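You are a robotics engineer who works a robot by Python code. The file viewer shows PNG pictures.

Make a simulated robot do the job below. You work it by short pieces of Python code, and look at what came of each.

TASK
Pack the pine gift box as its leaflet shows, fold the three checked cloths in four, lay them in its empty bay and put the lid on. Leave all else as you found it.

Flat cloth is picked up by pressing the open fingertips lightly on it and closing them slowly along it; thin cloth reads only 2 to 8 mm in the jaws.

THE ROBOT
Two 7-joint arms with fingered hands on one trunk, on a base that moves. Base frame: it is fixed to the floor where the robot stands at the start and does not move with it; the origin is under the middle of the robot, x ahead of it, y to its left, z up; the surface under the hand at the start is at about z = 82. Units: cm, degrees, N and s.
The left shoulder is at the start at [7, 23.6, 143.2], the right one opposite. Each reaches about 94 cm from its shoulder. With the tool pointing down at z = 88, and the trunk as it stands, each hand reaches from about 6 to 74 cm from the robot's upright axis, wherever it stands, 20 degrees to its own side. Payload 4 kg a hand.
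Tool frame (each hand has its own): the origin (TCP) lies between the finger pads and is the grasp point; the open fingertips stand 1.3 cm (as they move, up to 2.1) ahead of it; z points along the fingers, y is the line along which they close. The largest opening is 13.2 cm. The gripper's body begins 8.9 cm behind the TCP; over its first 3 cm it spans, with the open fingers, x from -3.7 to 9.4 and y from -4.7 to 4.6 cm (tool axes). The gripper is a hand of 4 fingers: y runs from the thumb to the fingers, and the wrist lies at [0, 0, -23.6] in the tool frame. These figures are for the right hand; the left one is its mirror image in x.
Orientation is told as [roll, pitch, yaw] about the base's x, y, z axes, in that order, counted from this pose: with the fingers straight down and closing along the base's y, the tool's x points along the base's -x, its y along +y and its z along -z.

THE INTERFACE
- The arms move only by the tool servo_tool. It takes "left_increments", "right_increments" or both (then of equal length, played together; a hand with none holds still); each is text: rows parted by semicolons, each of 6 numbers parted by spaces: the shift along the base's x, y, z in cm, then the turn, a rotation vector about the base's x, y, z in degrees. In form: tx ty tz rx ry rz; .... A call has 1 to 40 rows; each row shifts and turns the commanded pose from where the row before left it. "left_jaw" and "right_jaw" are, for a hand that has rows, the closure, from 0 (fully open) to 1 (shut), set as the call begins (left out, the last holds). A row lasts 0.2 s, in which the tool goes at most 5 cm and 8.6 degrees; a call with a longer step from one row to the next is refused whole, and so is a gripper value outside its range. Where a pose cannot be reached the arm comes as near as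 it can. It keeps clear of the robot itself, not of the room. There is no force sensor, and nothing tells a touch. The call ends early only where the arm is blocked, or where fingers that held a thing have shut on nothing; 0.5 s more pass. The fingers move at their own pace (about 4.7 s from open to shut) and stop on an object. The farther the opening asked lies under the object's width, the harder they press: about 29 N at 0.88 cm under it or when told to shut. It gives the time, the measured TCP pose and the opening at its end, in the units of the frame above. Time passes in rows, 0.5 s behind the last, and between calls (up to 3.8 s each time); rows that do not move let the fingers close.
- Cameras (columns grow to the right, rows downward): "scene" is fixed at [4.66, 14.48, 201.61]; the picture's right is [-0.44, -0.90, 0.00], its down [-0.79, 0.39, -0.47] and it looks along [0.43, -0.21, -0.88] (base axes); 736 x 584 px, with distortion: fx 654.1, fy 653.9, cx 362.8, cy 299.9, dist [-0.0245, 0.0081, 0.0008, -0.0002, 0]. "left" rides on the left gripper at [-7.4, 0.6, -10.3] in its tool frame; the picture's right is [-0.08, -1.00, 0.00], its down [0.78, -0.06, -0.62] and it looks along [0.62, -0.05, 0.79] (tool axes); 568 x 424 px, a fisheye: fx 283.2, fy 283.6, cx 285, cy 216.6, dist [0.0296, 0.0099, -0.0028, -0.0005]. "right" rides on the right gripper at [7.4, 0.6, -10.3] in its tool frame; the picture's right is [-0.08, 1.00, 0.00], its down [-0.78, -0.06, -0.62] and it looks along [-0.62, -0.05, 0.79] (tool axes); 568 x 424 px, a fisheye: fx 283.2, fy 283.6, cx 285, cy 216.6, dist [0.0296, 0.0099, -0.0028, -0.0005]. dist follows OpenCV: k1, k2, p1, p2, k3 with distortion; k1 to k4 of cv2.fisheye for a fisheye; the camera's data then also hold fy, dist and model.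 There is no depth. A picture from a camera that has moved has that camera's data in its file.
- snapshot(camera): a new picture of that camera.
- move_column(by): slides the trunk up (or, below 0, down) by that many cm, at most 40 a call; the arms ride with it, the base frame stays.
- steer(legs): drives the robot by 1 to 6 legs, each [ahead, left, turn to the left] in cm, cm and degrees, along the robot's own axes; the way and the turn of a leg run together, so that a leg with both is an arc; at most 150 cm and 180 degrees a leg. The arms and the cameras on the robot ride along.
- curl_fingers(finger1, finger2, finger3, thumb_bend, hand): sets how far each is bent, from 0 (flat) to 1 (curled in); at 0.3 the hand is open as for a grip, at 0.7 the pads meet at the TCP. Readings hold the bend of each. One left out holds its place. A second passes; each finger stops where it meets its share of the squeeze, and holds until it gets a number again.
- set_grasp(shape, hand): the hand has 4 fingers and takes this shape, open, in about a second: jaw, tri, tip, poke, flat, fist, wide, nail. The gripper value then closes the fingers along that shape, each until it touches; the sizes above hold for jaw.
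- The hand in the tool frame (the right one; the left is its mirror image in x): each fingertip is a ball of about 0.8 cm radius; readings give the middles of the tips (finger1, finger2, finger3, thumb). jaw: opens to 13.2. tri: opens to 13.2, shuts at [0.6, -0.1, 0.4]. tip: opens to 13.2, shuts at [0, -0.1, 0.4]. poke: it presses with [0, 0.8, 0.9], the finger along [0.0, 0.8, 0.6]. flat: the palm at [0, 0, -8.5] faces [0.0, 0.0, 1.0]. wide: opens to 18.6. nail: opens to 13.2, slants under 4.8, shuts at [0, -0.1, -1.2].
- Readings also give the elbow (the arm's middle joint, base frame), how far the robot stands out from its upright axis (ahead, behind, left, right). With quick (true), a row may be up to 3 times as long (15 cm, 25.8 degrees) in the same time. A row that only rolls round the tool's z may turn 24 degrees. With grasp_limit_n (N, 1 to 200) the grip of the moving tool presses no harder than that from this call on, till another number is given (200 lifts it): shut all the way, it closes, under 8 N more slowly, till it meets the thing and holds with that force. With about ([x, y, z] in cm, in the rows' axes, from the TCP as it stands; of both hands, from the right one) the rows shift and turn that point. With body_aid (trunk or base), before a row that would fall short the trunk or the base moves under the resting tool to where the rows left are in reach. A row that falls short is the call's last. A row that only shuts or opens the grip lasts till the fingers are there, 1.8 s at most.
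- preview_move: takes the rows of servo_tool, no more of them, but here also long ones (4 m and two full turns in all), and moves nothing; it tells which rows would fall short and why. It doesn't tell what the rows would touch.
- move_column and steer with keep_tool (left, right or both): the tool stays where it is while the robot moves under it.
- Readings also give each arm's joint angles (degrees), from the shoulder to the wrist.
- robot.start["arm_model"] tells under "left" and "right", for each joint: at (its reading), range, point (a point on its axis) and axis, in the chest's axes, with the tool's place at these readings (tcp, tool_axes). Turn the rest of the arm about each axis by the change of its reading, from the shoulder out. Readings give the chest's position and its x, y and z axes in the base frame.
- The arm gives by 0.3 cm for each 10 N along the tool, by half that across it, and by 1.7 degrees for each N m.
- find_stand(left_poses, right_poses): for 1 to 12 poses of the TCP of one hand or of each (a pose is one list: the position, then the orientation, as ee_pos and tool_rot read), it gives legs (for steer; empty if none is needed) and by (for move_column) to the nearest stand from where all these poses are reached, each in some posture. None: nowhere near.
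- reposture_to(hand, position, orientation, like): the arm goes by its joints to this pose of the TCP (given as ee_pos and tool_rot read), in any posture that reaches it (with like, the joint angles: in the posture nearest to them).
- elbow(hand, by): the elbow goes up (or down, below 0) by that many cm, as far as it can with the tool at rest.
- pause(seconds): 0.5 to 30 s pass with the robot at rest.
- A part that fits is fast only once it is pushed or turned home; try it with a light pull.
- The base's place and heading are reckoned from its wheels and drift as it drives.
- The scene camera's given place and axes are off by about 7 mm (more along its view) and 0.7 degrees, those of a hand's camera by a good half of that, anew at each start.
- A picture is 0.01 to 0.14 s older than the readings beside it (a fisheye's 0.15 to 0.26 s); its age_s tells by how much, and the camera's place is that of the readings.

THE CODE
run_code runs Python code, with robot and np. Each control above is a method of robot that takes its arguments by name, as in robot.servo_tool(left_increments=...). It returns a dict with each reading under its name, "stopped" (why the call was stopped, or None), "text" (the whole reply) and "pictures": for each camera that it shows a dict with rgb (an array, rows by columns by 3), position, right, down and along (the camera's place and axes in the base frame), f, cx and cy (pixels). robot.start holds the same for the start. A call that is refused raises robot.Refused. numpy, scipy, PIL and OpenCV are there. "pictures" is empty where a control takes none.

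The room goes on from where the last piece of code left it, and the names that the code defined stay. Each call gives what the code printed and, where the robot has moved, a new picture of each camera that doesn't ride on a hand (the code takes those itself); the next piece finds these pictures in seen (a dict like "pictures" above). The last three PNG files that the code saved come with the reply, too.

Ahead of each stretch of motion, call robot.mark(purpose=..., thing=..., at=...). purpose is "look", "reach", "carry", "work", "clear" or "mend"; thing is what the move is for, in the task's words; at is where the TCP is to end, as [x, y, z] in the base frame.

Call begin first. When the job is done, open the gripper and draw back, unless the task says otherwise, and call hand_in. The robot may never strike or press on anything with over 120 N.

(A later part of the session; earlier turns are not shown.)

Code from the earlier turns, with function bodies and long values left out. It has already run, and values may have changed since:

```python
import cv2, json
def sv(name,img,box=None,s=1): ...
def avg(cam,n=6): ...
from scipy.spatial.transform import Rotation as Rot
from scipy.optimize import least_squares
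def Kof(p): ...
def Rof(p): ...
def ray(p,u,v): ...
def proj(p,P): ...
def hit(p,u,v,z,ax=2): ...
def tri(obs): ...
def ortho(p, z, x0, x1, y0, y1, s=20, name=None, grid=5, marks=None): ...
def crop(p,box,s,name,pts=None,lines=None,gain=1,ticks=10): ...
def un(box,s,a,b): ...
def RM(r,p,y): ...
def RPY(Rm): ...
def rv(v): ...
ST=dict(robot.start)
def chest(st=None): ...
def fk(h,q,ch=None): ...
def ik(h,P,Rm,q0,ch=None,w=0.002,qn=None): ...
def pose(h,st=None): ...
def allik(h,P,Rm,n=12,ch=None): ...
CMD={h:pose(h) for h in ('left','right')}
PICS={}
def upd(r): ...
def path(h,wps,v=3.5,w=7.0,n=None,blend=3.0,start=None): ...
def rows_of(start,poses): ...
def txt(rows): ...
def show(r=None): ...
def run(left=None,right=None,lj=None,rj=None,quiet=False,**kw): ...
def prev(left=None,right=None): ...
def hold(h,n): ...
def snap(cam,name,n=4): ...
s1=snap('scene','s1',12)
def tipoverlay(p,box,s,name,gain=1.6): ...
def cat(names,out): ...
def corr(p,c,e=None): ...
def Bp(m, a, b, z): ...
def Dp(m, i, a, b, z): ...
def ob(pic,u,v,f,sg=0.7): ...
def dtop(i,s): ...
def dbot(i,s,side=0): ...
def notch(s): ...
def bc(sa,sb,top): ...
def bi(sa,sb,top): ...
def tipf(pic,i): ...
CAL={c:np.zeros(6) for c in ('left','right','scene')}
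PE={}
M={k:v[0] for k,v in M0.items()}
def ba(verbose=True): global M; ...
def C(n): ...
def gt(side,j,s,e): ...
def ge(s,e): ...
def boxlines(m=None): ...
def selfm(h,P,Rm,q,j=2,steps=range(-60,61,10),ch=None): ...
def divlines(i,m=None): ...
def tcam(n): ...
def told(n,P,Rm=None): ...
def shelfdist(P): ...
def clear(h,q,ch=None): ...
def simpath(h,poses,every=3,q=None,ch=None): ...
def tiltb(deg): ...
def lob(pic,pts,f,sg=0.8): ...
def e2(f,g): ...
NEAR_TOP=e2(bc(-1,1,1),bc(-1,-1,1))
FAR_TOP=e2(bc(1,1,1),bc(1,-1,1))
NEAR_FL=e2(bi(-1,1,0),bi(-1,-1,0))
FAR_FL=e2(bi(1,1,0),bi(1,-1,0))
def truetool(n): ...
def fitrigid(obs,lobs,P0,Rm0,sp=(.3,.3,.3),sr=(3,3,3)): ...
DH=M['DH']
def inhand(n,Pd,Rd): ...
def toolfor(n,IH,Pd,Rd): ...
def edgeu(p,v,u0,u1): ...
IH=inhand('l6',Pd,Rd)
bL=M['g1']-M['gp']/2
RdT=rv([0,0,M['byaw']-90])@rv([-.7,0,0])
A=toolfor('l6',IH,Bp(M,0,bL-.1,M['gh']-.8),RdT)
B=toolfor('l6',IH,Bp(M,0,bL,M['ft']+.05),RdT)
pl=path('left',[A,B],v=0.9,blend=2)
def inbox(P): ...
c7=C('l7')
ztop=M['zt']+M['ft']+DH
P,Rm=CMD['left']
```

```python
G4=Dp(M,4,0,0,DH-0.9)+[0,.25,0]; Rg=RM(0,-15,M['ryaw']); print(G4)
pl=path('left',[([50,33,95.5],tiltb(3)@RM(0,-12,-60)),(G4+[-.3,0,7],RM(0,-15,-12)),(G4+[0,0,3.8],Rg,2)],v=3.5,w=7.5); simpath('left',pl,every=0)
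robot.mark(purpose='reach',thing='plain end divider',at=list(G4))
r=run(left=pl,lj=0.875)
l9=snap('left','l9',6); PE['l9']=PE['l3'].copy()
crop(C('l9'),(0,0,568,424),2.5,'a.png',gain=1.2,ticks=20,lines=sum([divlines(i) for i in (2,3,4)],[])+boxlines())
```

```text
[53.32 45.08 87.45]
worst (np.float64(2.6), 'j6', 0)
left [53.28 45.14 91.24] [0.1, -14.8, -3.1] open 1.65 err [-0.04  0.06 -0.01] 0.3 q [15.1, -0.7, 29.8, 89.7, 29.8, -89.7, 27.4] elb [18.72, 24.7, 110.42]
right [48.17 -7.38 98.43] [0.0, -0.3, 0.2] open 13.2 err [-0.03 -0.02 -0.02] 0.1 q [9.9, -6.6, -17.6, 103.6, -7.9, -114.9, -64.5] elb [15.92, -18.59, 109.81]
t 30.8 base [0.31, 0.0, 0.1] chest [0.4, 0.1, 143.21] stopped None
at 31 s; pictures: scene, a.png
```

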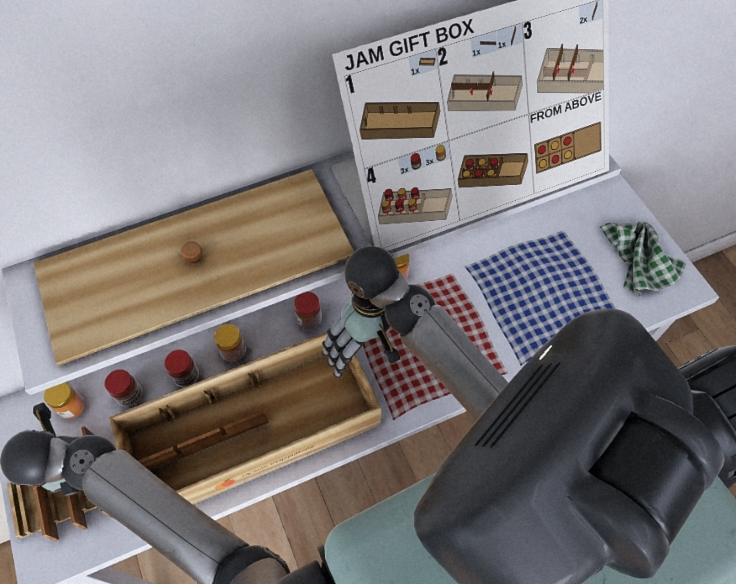

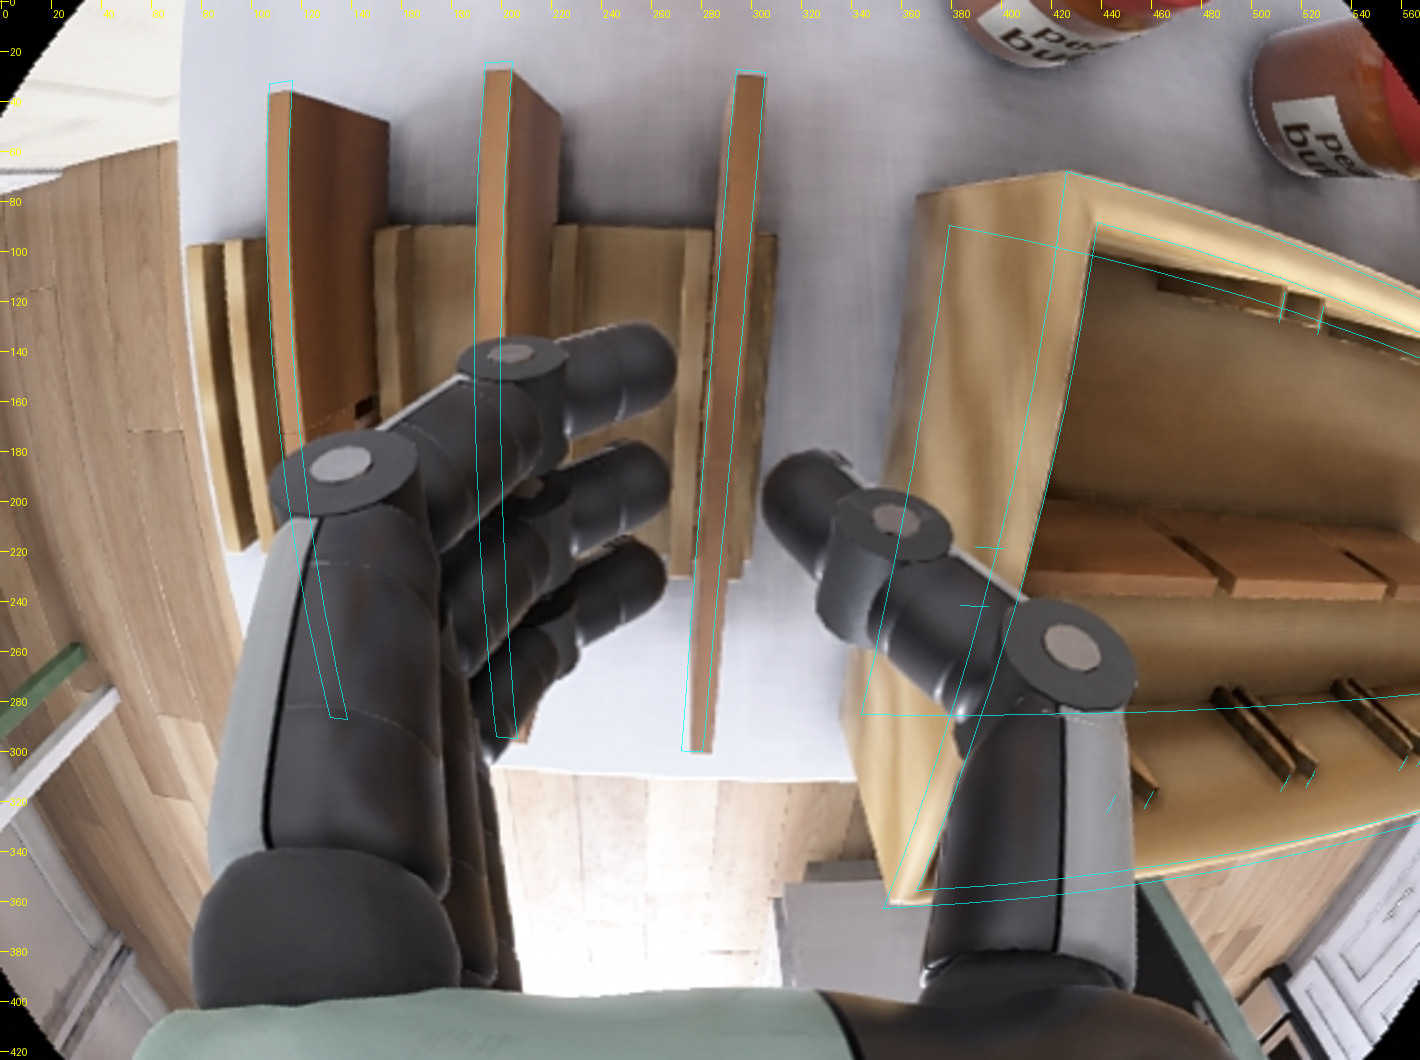

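```python
def reg(n,obs,lobs=(),sp=.3,sr=.4):
    def res(e):
        c=corr(PICS[n],CAL[PICS[n]['cam']],e); o=[]
        for u,v,f in obs: o+=list(proj(c,f(M) if callable(f) else np.array(f))-[u,v])
        for u,v,f in lobs:
            A,B=f(M); nn=np.cross(A-c['position'],B-c['position']); o.append(ray(c,u,v)@nn/np.linalg.norm(nn)*c['f'])
        return np.r_[o,e[:3]/sp,e[3:]/sr]
    s=least_squares(res,np.zeros(6),loss='soft_l1',f_scale=2); PE[n]=s.x; print(n,s.x,'res',np.round(s.fun[:-6],1))
reg('l9',[(299.5,29.1,dtop(4,1)),(279.9,300.7,dtop(4,-1)),(198.7,27.1,dtop(3,1)),(111.1,36.3,dtop(2,1)),(425.9,68.3,bc(1,1,1)),(366.3,77.5,bc(1,1,0)),(355.9,360.7,bc(-1,1,1))])
G4,Rg=told('l9',Dp(M,4,0,0,DH-1.0)+[0,.1,0],RM(0,-15,M['ryaw'])); print(G4,RPY(Rg))
r=run(left=path('left',[(G4,Rg)],v=1.5,blend=2),quiet=True)
r=run(left=hold('left',3),lj=1.0,grasp_limit_n=25)
l10=snap('left','l10',4)
crop(C('l10'),(0,0,568,424),2,'a.png',gain=1.2,ticks=20)
by=M['byaw']; bE=M['g1']-2*M['gp']
Hv=Bp(M,0,bE-.1,0); Hv[2]=96.6; Rp=RM(0,-15,by)
pl=path('left',[(G4+[0,0.1,3],None,1.5),(G4+[-.5,0.1,9.3],None),([50.5,36,96.8],None),(Hv,Rp)],v=3.5,w=7)
q=simpath('left',pl); prev(left=pl)
```

```text
l9 [ 0.11 -0.06  0.11 -0.29  0.18 -0.68] res [-0.2  0.2 -0.6 -0.6 -0.1 -0.1  0.4 -0.3 -0.1  0.1  0.4  0.1  0.3  0.8]
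[53.21 44.99 87.24] [  0.31 -15.17  -2.68]
left [53.16 45.11 87.19] [0.4, -15.0, -2.7] open 0.07 err [-0.05  0.12 -0.05] 0.2 q [16.2, -3.7, 34.5, 84.4, 27.6, -82.5, 25.5] elb [19.2, 23.09, 110.51]
right [48.16 -7.39 98.42] [0.0, -0.3, 0.2] open 13.2 err [-0.04 -0.03 -0.03] 0.1 q [9.9, -6.7, -17.6, 103.7, -7.9, -114.9, -64.5] elb [15.92, -18.59, 109.81]
t 33.8 base [0.31, 0.0, 0.1] chest [0.41, 0.13, 143.19] stopped None
0 [53.21 45.   87.49] [ 17.  -4.  35.  84.  27. -82.  26.] e0.0 (np.float64(6.4), 'j6') elb [ 19.  23. 111.]
3 [53.03 45.07 92.28] [ 15.  -0.  29.  91.  30. -91.  28.] e0.0 (np.float64(5.0), 'j6') elb [ 19.  25. 110.]
6 [51.35 39.36 96.7 ] [  8.   3.  16. 104.  33. -99.  38.] e0.0 (np.float64(4.2), 'cam') elb [ 15.  26. 109.]
9 [50.07 28.99 96.74] [  1.   6.  -2. 112.  36. -99.  55.] e0.0 (np.float64(4.2), 'cam') elb [ 11.  27. 109.]
12 [49.44 18.53 96.65] [  3.  11. -22. 113.  38. -99.  74.] e0.0 (np.float64(4.3), 'cam') elb [ 12.  29. 109.]
15 [49.12 13.3  96.6 ] [  6.  12. -32. 112.  38. -99.  83.] e0.0 (np.float64(4.3), 'cam') elb [ 13.  29. 109.]
worst (np.float64(4.1), 'cam', 7)
every row is in reach
left fingertips at the last pose, as now bent (base frame): [[51.4, 14.0, 96.7], [49.2, 14.1, 96.1], [47.0, 14.2, 95.5], [49.1, 12.3, 96.3]]
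at 34 s; pictures: scene, a.png
```

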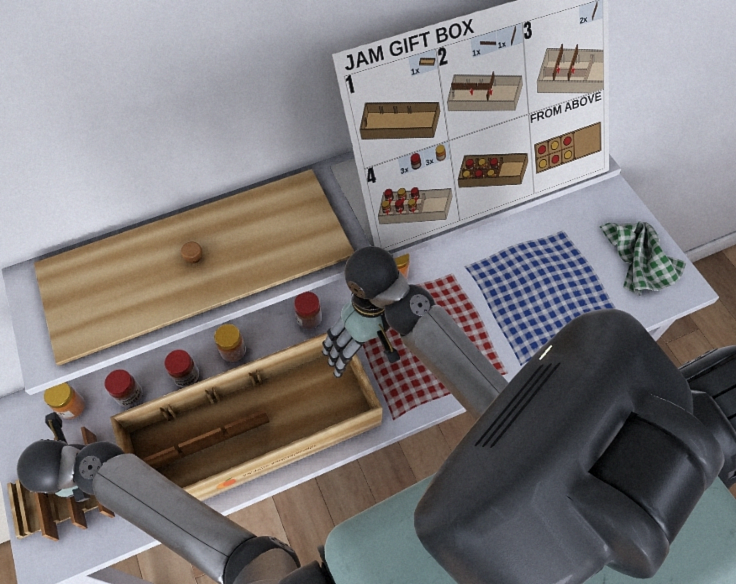

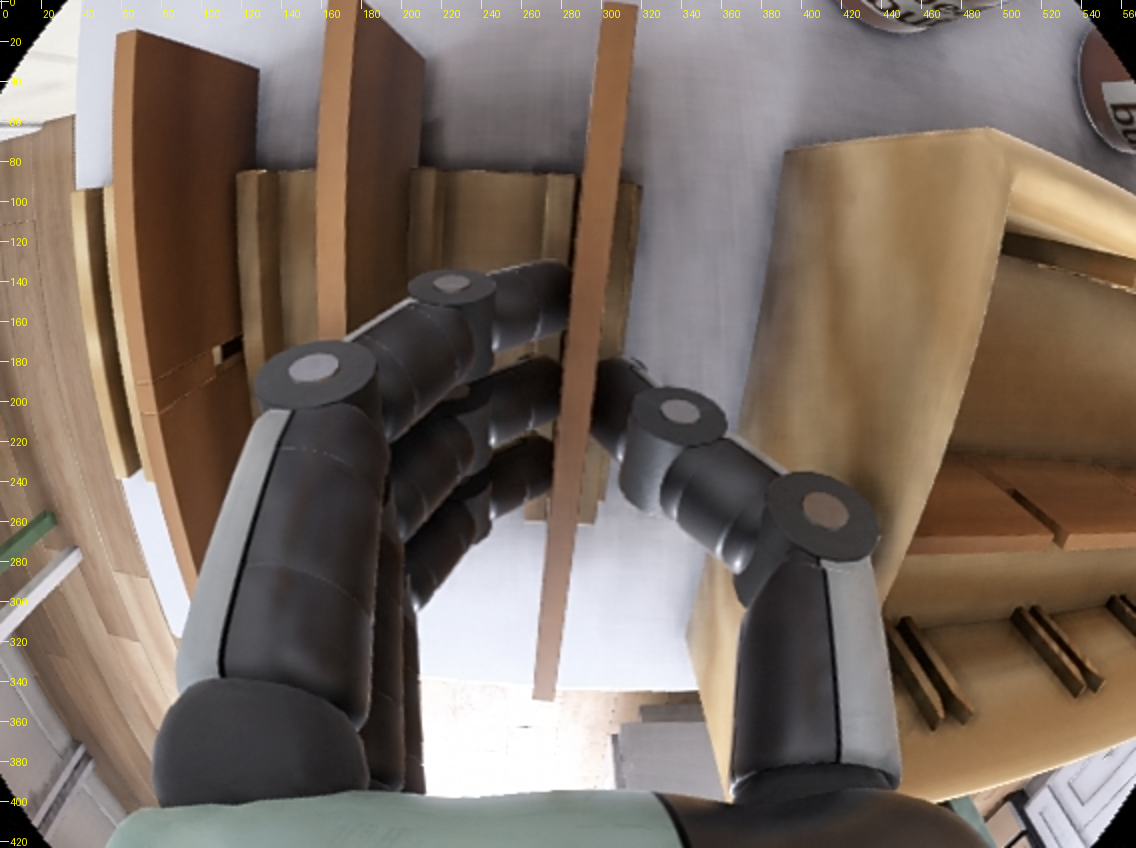

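```python
pl=path('left',[(G4+[0,0.1,3],None,1.5),(G4+[-.5,0.1,9.6],None),([50.5,36,97.2],None),(Hv+[0,3,.4],Rp),(Hv+[0,0,-.6],Rp,1.5)],v=3.5,w=7)
robot.mark(purpose='carry',thing='plain end divider',at=[49.1,13.4,87.3])
r=run(left=pl)
l11=snap('left','l11',6); s5=snap('scene','s5',10); PE['l11']=np.zeros(6)
crop(C('l11'),(0,0,568,424),2.5,'a.png',gain=1.3,ticks=20,lines=boxlines())
crop(C('s5'),(190,340,350,490),8,'c.png',gain=1.3)
```

```text
left [49.1  13.3  96.06] [0.0, -15.2, -3.1] open 0.07 err [-0.02 -0.    0.06] 0.3 q [5.9, 11.9, -32.9, 111.5, 38.6, -98.5, 83.3] elb [13.21, 28.99, 109.29]
right [48.18 -7.45 98.43] [0.0, -0.3, 0.2] open 13.2 err [-0.02 -0.09 -0.02] 0.1 q [9.9, -6.7, -17.6, 103.6, -7.9, -114.8, -64.5] elb [15.9, -18.59, 109.89]
t 37.7 base [0.31, 0.0, 0.1] chest [0.35, 0.05, 143.18] stopped None
at 38 s; pictures: scene, a.png, c.png
```

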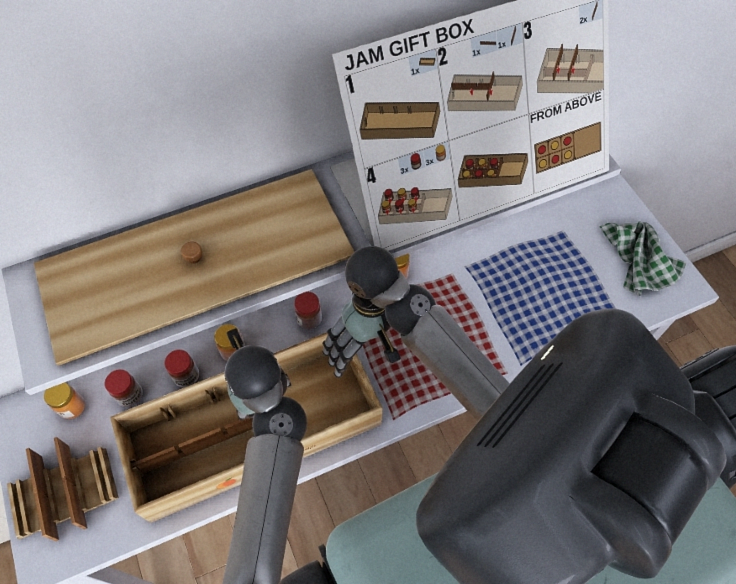

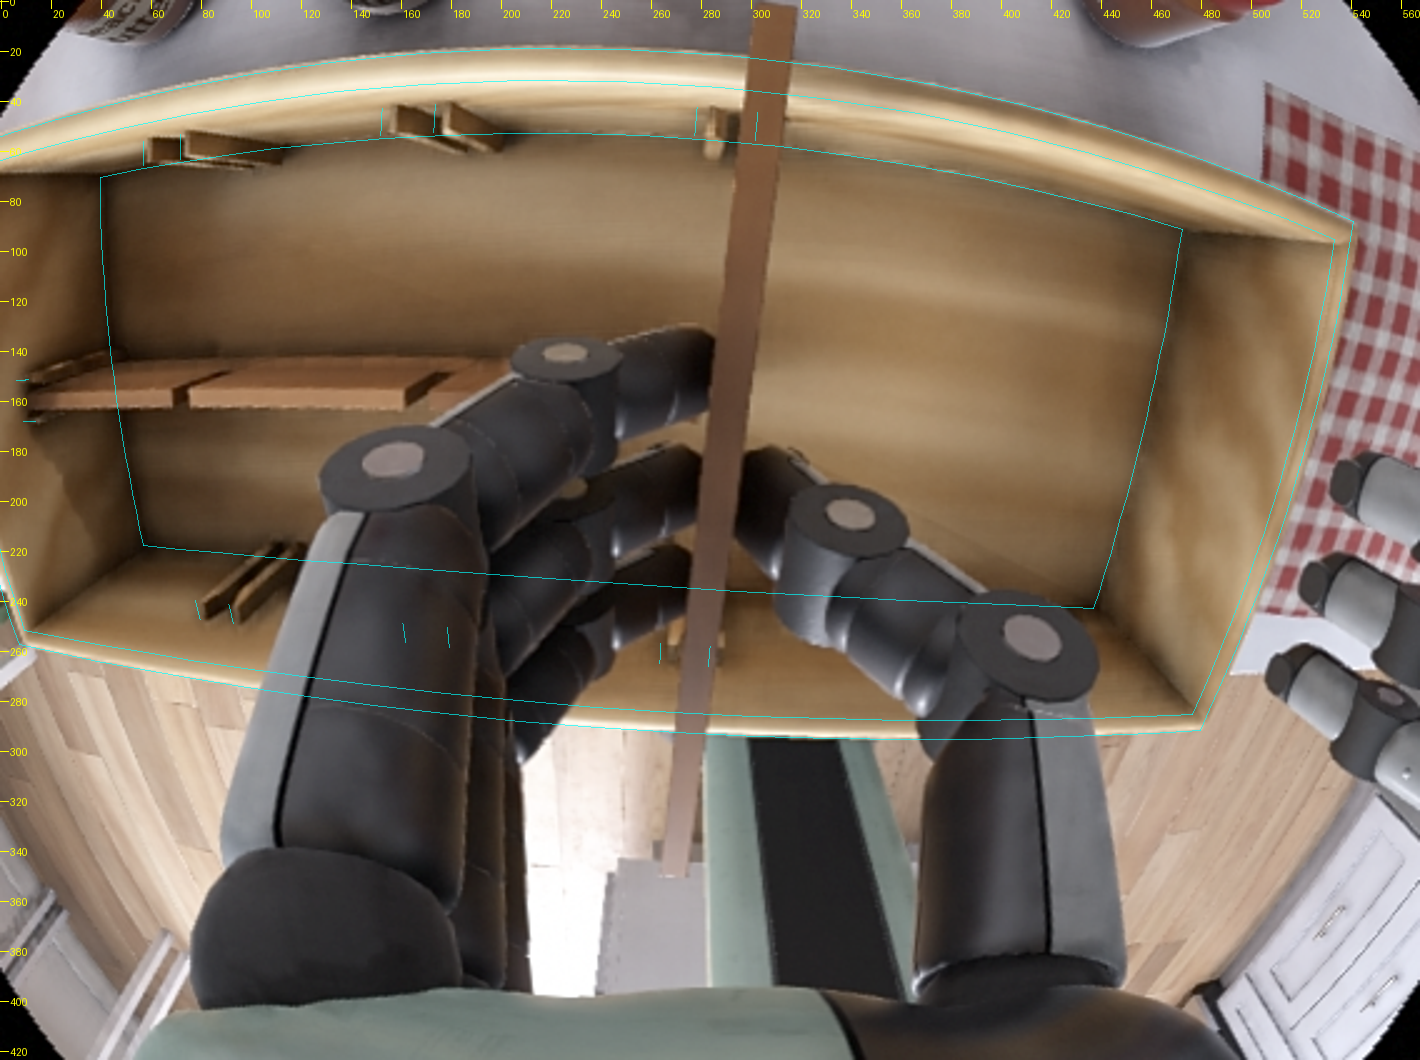

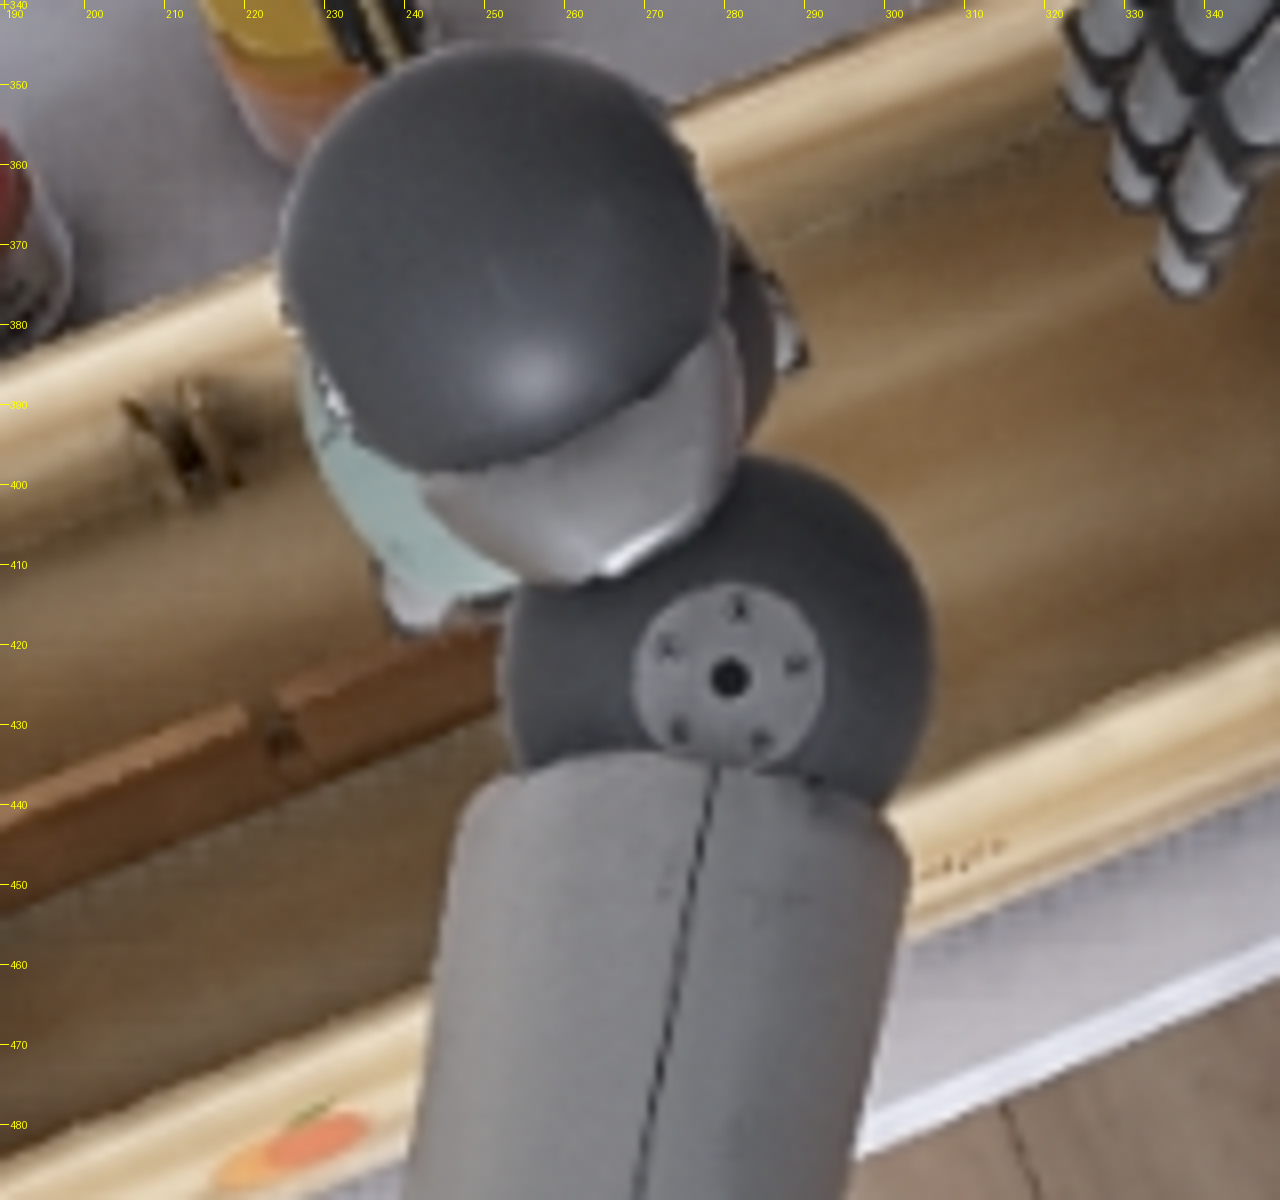

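```python
def shift(pa,pb,box):
    a=cv2.cvtColor(pa['rgb'],cv2.COLOR_RGB2GRAY).astype(np.float32); b=cv2.cvtColor(pb['rgb'],cv2.COLOR_RGB2GRAY).astype(np.float32)
    x0,y0,x1,y1=box; t=a[y0:y1,x0:x1]; s=b[y0-8:y1+8,x0-8:x1+8]
    t=cv2.resize(t,None,fx=8,fy=8,interpolation=cv2.INTER_CUBIC); s=cv2.resize(s,None,fx=8,fy=8,interpolation=cv2.INTER_CUBIC)
    m=cv2.matchTemplate(s,t,cv2.TM_CCOEFF_NORMED); _,v,_,l=cv2.minMaxLoc(m); return np.array(l)/8-8,round(v,2)
BX={'FL':(126,502,160,528),'BL':(104,410,122,428),'FR':(366,398,386,428),'logo':(208,474,240,494)}
for k,b in BX.items(): print(k,shift(s1,s5,b))
crop(l11,(40,0,340,100),4.7,'a.png',gain=1.3)
crop(l11,(0,120,320,370),4.4,'b.png',gain=1.4)
```

```text
FL (array([ 1.25, -0.5 ]), 0.96)
BL (array([ 1.12, -0.62]), 0.97)
FR (array([ 0.88, -0.25]), 0.97)
logo (array([ 0.38, -0.12]), 0.98)
at 38 s; pictures: a.png, b.png
```

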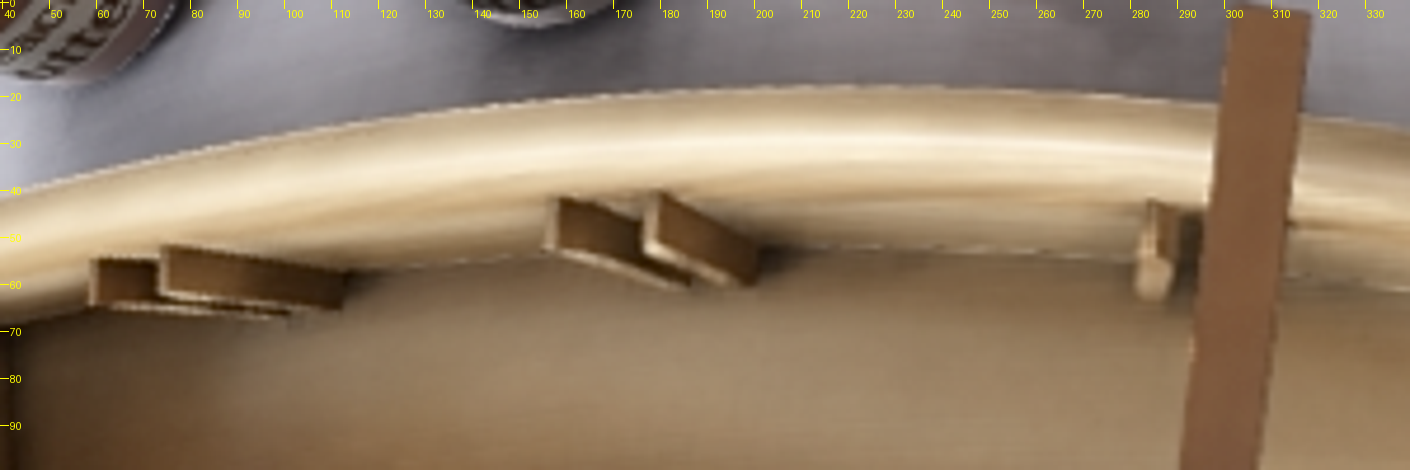

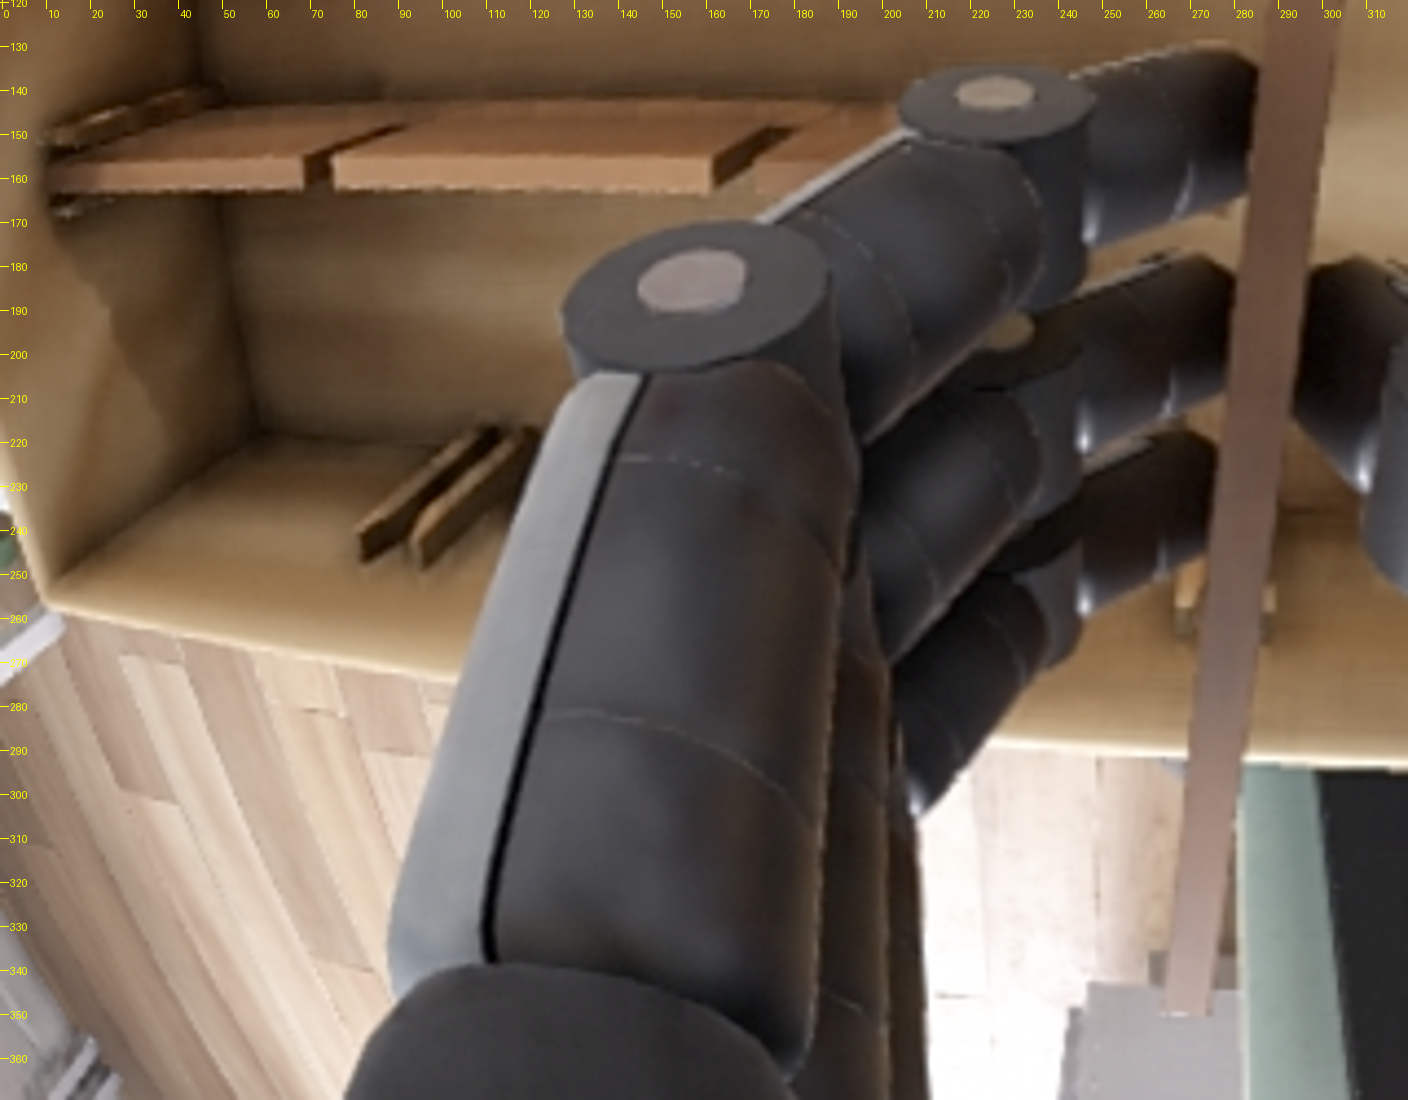

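```python
M_old=dict(M); M['by']-=0.23; M['bx']-=0.01
def lo(pts,f): return [(u,v,f) for u,v in pts]
reg('l11',[(59.3,54.5,gt(1,0,1,0)),(58.7,64,gt(1,0,1,1)),(74.5,51.7,gt(1,0,-1,0)),(74,61.8,gt(1,0,-1,1)),(157.3,41.7,gt(1,1,1,0)),(156,52.5,gt(1,1,1,1)),(179,40.5,gt(1,1,-1,0)),(177.5,52,gt(1,1,-1,1)),
  (284,42.3,gt(1,2,1,0)),(81.3,247,gt(-1,0,1,0)),(94.3,248.5,gt(-1,0,-1,0)),(267,265,gt(-1,2,1,0)),(287.3,265.5,gt(-1,2,-1,0)),(541,88,bc(1,-1,1)),(480.5,291.5,bc(-1,-1,1)),(8.5,257,bc(-1,1,1))],
  lo([(100,26.3),(220,18),(330,25.3)],FAR_TOP)+lo([(60,267),(100,274),(240,289.5),(310,294)],NEAR_TOP)+lo([(140,55),(240,52.5)],FAR_FL))
c=C('l11')
for nm,uv in (('n- outer',(68.3,158.5)),('n- inner',(75.3,158.7)),('n+ inner',(161,159))): print(nm,inbox(hit(c,*uv,M['zt']+M['ft']+DH)))
DL=M['DL']
def seat(n,ngrasp,i,far,near,roll=-3.4):
    """pose of a held cross divider in the hand, from its two top corners"""
    IH0=inhand(ngrasp,Dp(M,i,0,0,0),rv([0,0,M['ryaw']])); tP,tR=truetool(n); c=C(n)
    Rd=tR@IH0[1]; top=tP+tR@IH0[0]+Rd@[0,0,DH]; Rd=Rd@rv([roll,0,0])
    Pd,Rd=fitrigid([(c,*far,[DL/2,0,DH],.7),(c,*near,[-DL/2,0,DH],.7)],[],top-Rd@[0,0,DH],Rd,sp=(.3,.4,.15),sr=(.2,.4,2))
    print('in box',inbox(Pd),Rot.from_matrix(rv([0,0,-M['byaw']])@Rd).as_euler('xyz',degrees=True)); return inhand(n,Pd,Rd)
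PE['l10']=PE['l9'].copy()
IH=seat('l11','l10',4,(309,1.7),(269.7,350))
RdT=rv([0,0,M['byaw']]); bE=M['g1']-2*M['gp']
A=toolfor('l11',IH,Bp(M,0,bE-.05,9.1),RdT); B=toolfor('l11',IH,Bp(M,0,bE-.05,M['gh']+.6),RdT); print(CMD['left'][0],A[0],B[0],RPY(B[1]))
```

```text
l11 [-0.06  0.11  0.04 -0.3  -0.09  0.13] res [ 0.2 -0.   0.7  0.1  0.2 -0.1  0.5 -0.3 -0.5 -0.2  0.2 -0.3 -0.7 -0.3  0.1 -0.9 -0.6 -0.2 -0.  -0.1  0.5  0.1 -0.  -0.6 -0.9  0.   1.   1.1  0.6 -0.9 -0.6
  0.4 -1.5  0.  -0.4 -0.5 -0.2 -0.4  0.5 -0.1 -0.2]
n- outer [-0.11 13.84  6.21]
n- inner [-0.13 13.08  6.21]
n+ inner [-0.1   5.25  6.21]
fit [-0.06  0.21  0.27 -0.    0.11 -1.55] sd [0.03 0.03 0.05 0.2  0.4  0.16] 
res [-0.03  0.14  0.11 -0.36]
in box [-0.05 -3.8   9.71] [-3.77 -0.46 -1.21]
[49.12 13.3  96.  ] [49.16 13.08 95.46] [49.16 13.08 93.2 ] [  3.91 -14.81  -2.89]
at 38 s; pictures: none, as the robot has not moved
```

```python
r=run(left=path('left',[A,B],v=1.0,w=3,blend=2))
l12=snap('left','l12',6); PE['l12']=PE['l11'].copy()
crop(C('l12'),(0,0,568,424),2.5,'a.png',gain=1.3,ticks=20,lines=boxlines())
crop(l12,(110,0,340,100),6,'b.png',gain=1.3)
crop(l12,(220,250,380,370),7,'c.png',gain=1.4)
```

```text
left [49.07 13.11 93.18] [3.7, -14.7, -2.7] open 0.07 err [-0.09  0.03 -0.02] 0.3 q [7.4, 13.6, -38.1, 106.9, 38.6, -95.7, 88.4] elb [13.9, 29.81, 109.6]
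right [48.19 -7.45 98.42] [0.1, -0.3, 0.2] open 13.2 err [-0.01 -0.09 -0.03] 0.0 q [9.9, -6.7, -17.6, 103.6, -7.9, -114.8, -64.5] elb [15.9, -18.59, 109.89]
t 39.3 base [0.31, 0.0, 0.1] chest [0.37, 0.06, 143.18] stopped None
at 39 s; pictures: scene, a.png, b.png, c.png
```

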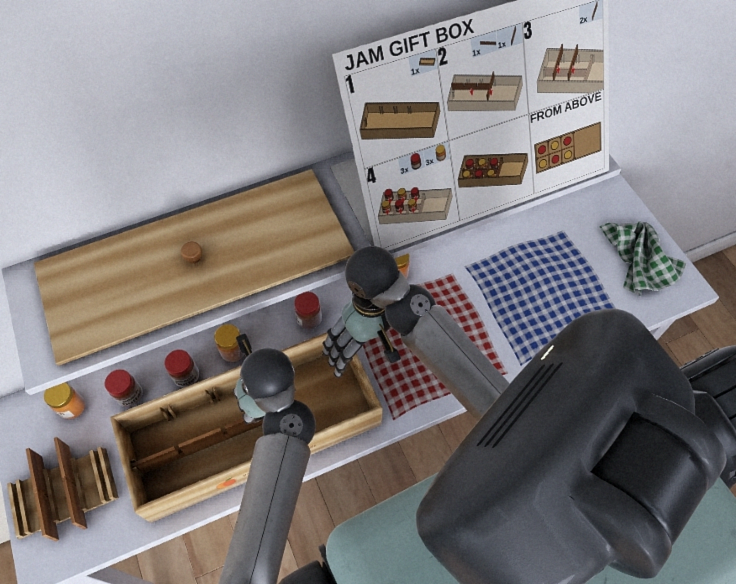

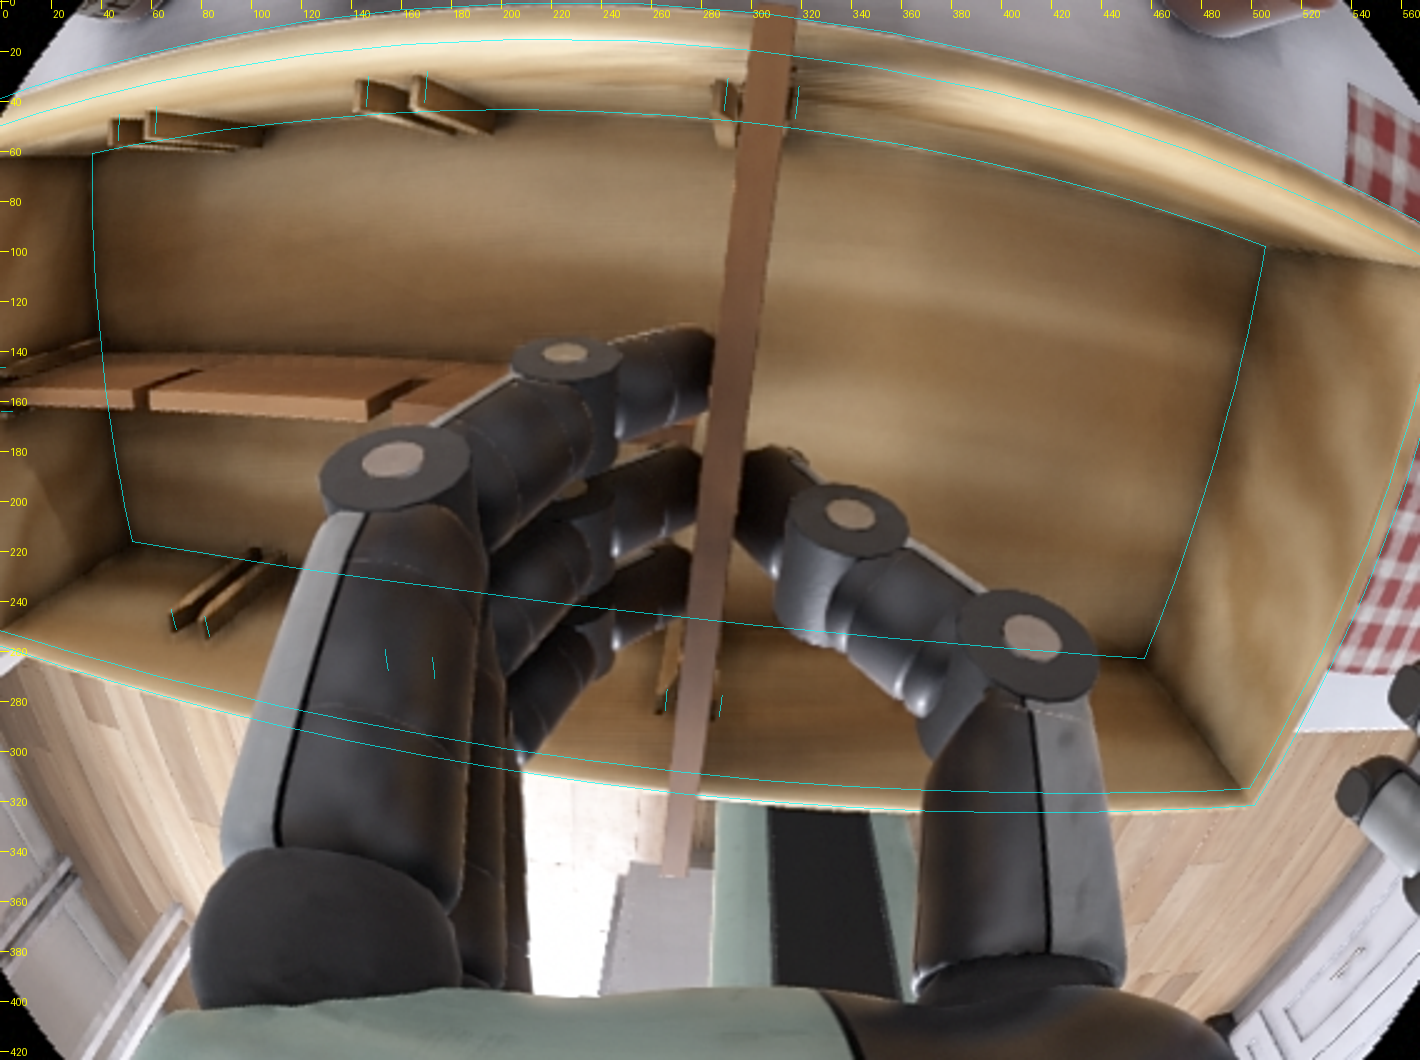

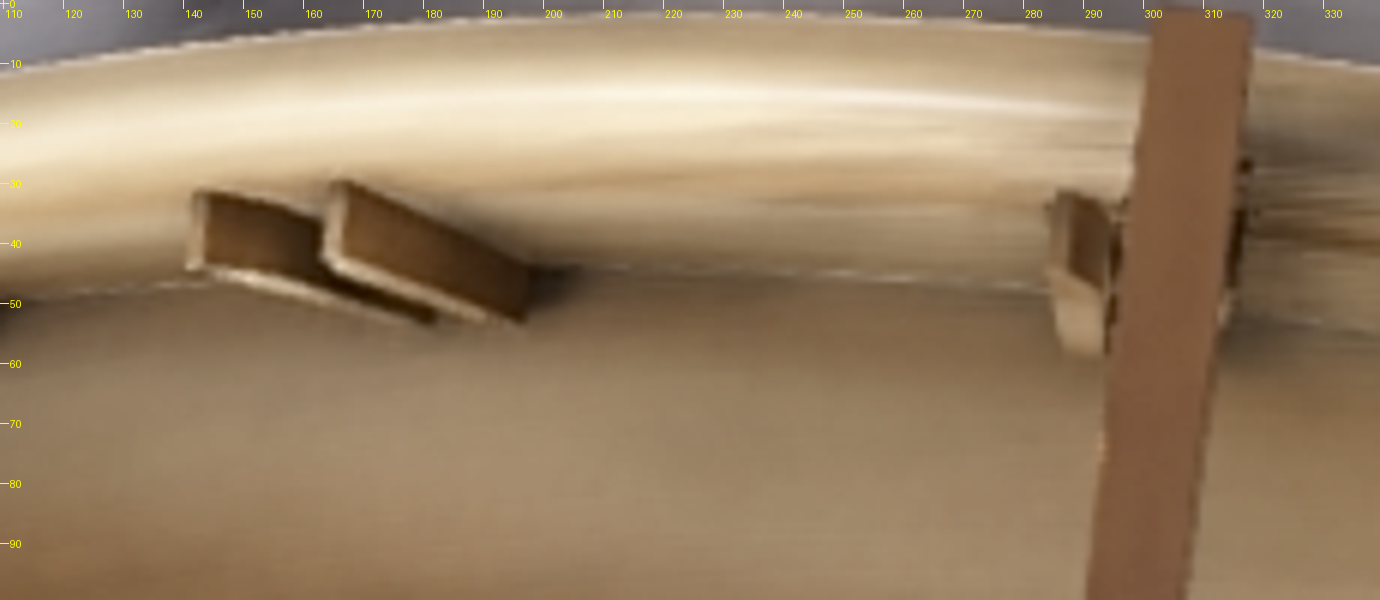

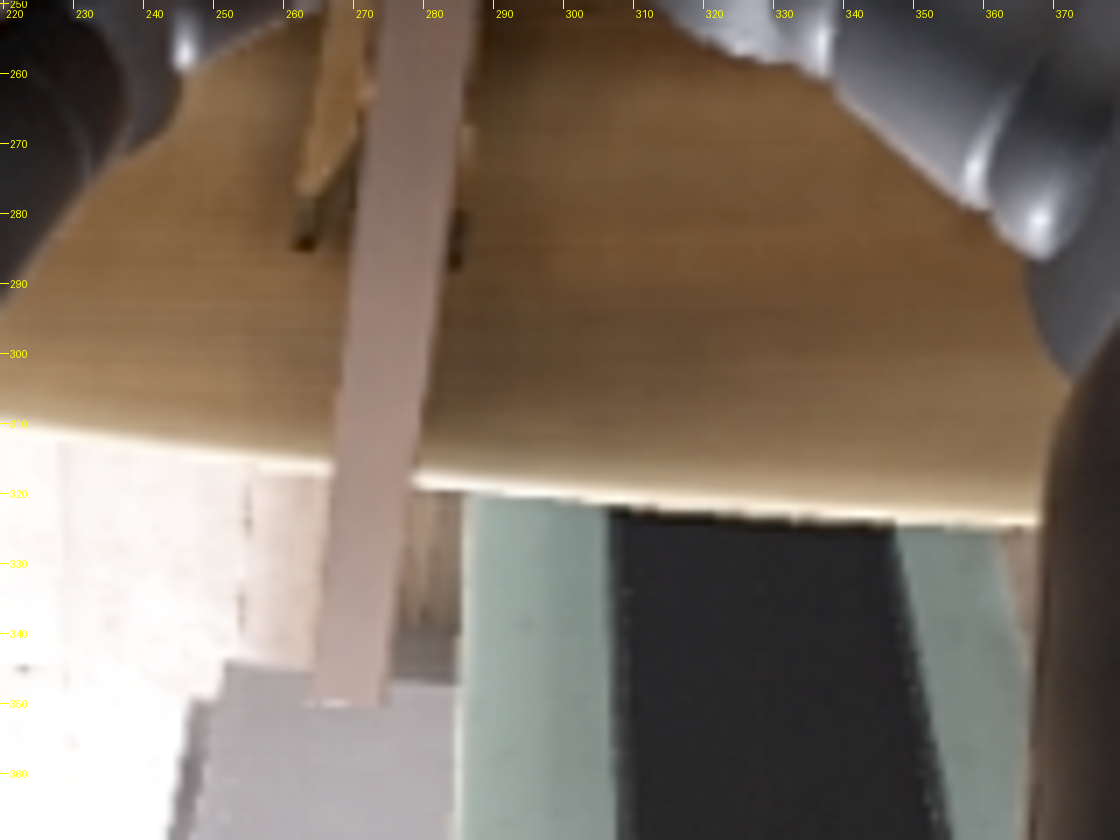

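```python
reg('l12',[(44,47.5,gt(1,0,1,0)),(59.3,44.3,gt(1,0,-1,0)),(142.8,31.2,gt(1,1,1,0)),(141.3,43.7,gt(1,1,1,1)),(166,29.5,gt(1,1,-1,0)),(164,42.5,gt(1,1,-1,1)),(286.5,31,gt(1,2,1,0)),(285,44.5,gt(1,2,1,1)),
  (69,252.5,gt(-1,0,1,0)),(82,255,gt(-1,0,-1,0)),(262.8,285.3,gt(-1,2,1,0)),(284.3,288,gt(-1,2,-1,0)),(500,322,bc(-1,-1,1))],
  lo([(120,9.7),(230,1.3),(330,9.3)],FAR_TOP)+lo([(230,310.8),(300,321),(360,324.7)],NEAR_TOP)+lo([(130,47.7),(240,44.3),(325,53)],FAR_FL))
tP,tR=truetool('l12'); Pd=tP+tR@IH[0]; Rd=tR@IH[1]; print(inbox(Pd),Rot.from_matrix(rv([0,0,-M['byaw']])@Rd).as_euler('xyz',degrees=True),bE)
A=toolfor('l12',IH,Bp(M,0,bE-.03,M['gh']-.1),RdT); B=toolfor('l12',IH,Bp(M,0,bE,M['ft']+2.2),RdT); print(CMD['left'][0],A[0],B[0],RPY(B[1]))
r=run(left=path('left',[A,B],v=0.8,w=3,blend=2))
l13=snap('left','l13',4); PE['l13']=PE['l12'].copy()
crop(C('l13'),(0,0,568,424),2.5,'a.png',gain=1.3,ticks=20,lines=boxlines())
```

```text
l12 [ 0.02 -0.11 -0.04 -0.21  0.15 -0.03] res [ 0.2  0.1 -0.4  0.  -0.1  0.4  0.5  0.1 -0.   0.2  1.  -0.3 -0.3  0.2 -0.3 -0.1 -0.4 -0.3 -0.2  0.1  0.  -0.7  0.2 -1.1  0.1  0.6 -0.1 -0.2  0.4 -2.2  0.1
  0.1  0.  -0.4  0.8]
[-0.03 -3.95  6.74] [-0.13  0.35 -0.02] -3.698883395825323
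[49.16 13.08 93.2 ] [49.08 13.32 92.58] [49.08 13.35 89.41] [  3.84 -15.05  -2.72]
left [49.08 13.31 89.98] [3.7, -15.3, -2.7] open 0.15 err [-0.   -0.04  0.57] 0.3 q [4.2, 10.2, -34.6, 102.5, 38.1, -89.0, 85.2] elb [12.12, 28.02, 109.0]
right [48.14 -7.46 98.42] [0.1, -0.3, 0.2] open 13.2 err [-0.06 -0.1  -0.03] 0.0 q [10.0, -6.7, -17.6, 103.3, -7.9, -114.7, -64.5] elb [15.9, -18.59, 109.89]
t 41.2 base [0.31, 0.0, 0.1] chest [0.2, 0.07, 143.2] stopped None
at 41 s; pictures: scene, a.png
```

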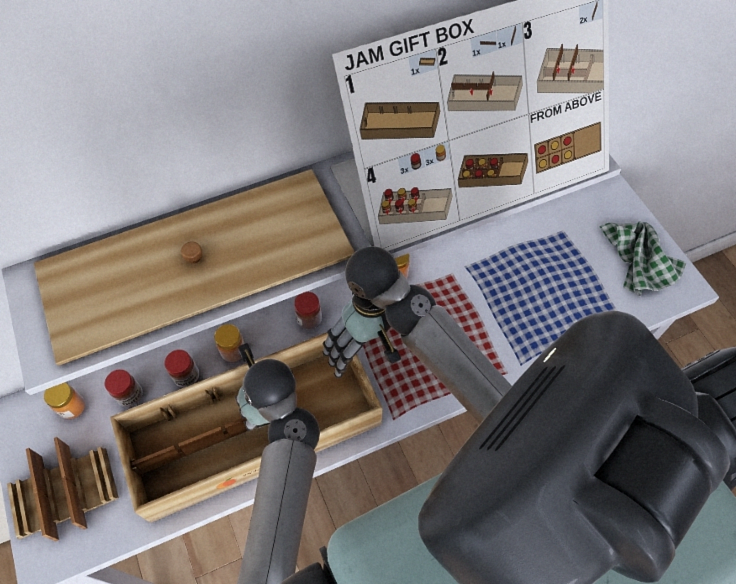

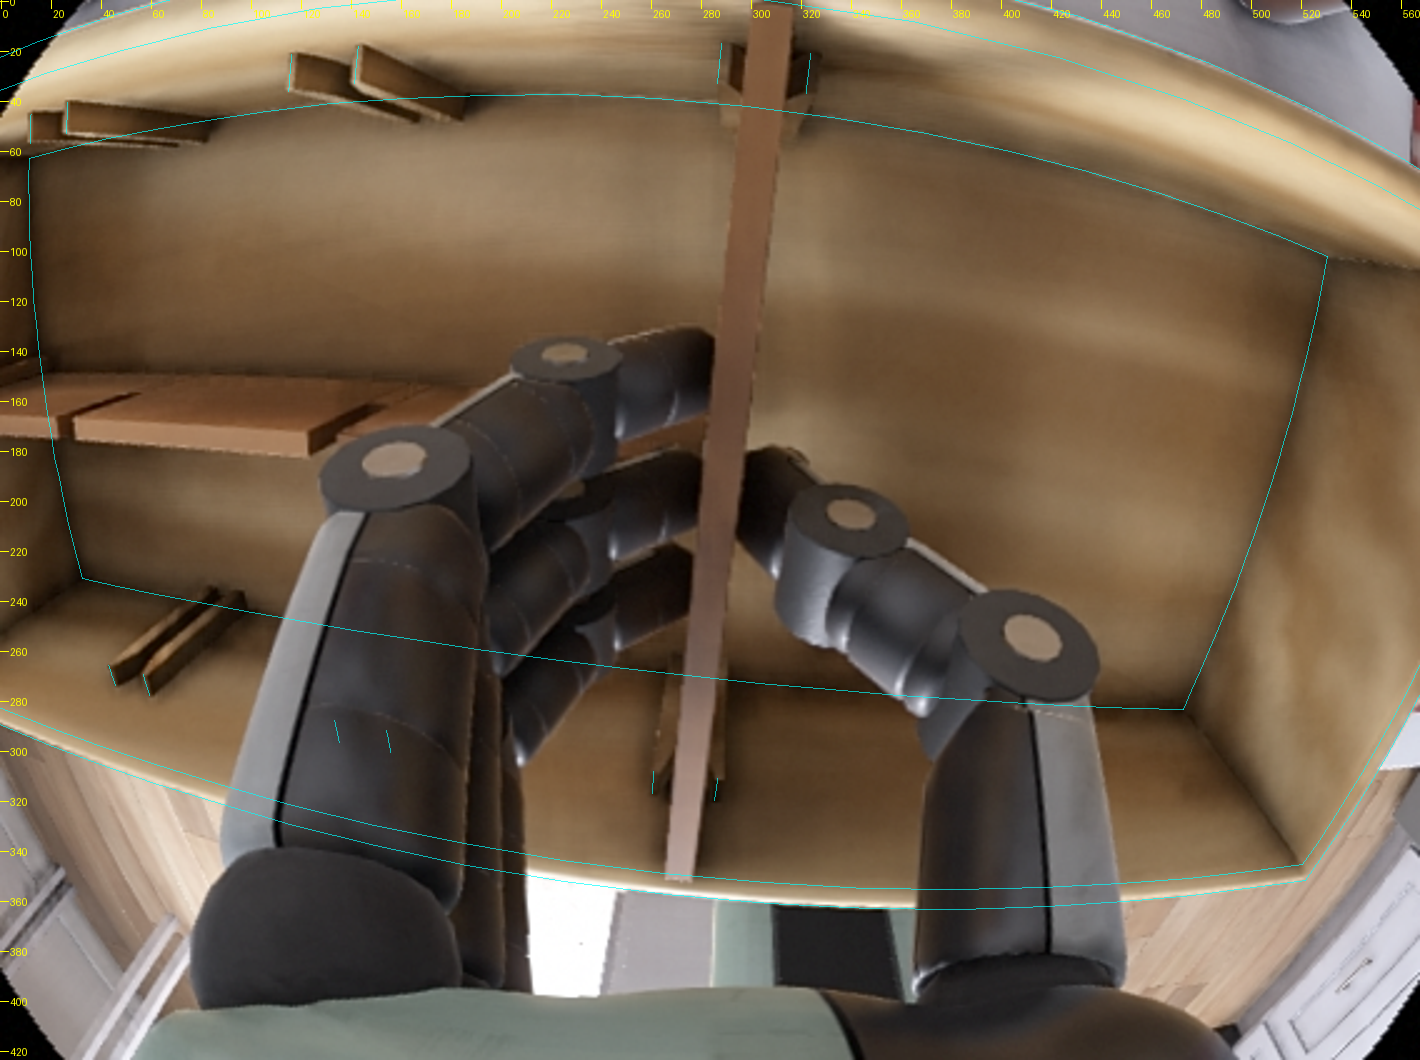

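```python
P,Rm=CMD['left']
robot.mark(purpose='carry',thing='plain end divider',at=list(P+[0,0,.8]))
r=run(left=path('left',[(P+[0,0,.8],None)],v=.8,blend=1),quiet=True)
r=run(left=hold('left',3),lj=0.885)
l14=snap('left','l14',4); PE['l14']=PE['l12'].copy()
crop(C('l14'),(0,0,568,424),2.5,'a.png',gain=1.3,ticks=20,lines=boxlines())
```

```text
left [49.03 13.4  90.25] [3.7, -14.9, -2.7] open 1.63 err [-0.05  0.05  0.04] 0.2 q [4.3, 10.7, -34.9, 103.2, 38.2, -89.9, 85.3] elb [12.2, 28.19, 109.01]
right [48.18 -7.45 98.43] [0.1, -0.3, 0.2] open 13.2 err [-0.02 -0.09 -0.02] 0.0 q [9.9, -6.7, -17.6, 103.6, -7.9, -114.8, -64.5] elb [15.91, -18.59, 109.9]
t 43.7 base [0.31, 0.0, 0.1] chest [0.37, 0.06, 143.16] stopped None
at 44 s; pictures: scene, a.png
```

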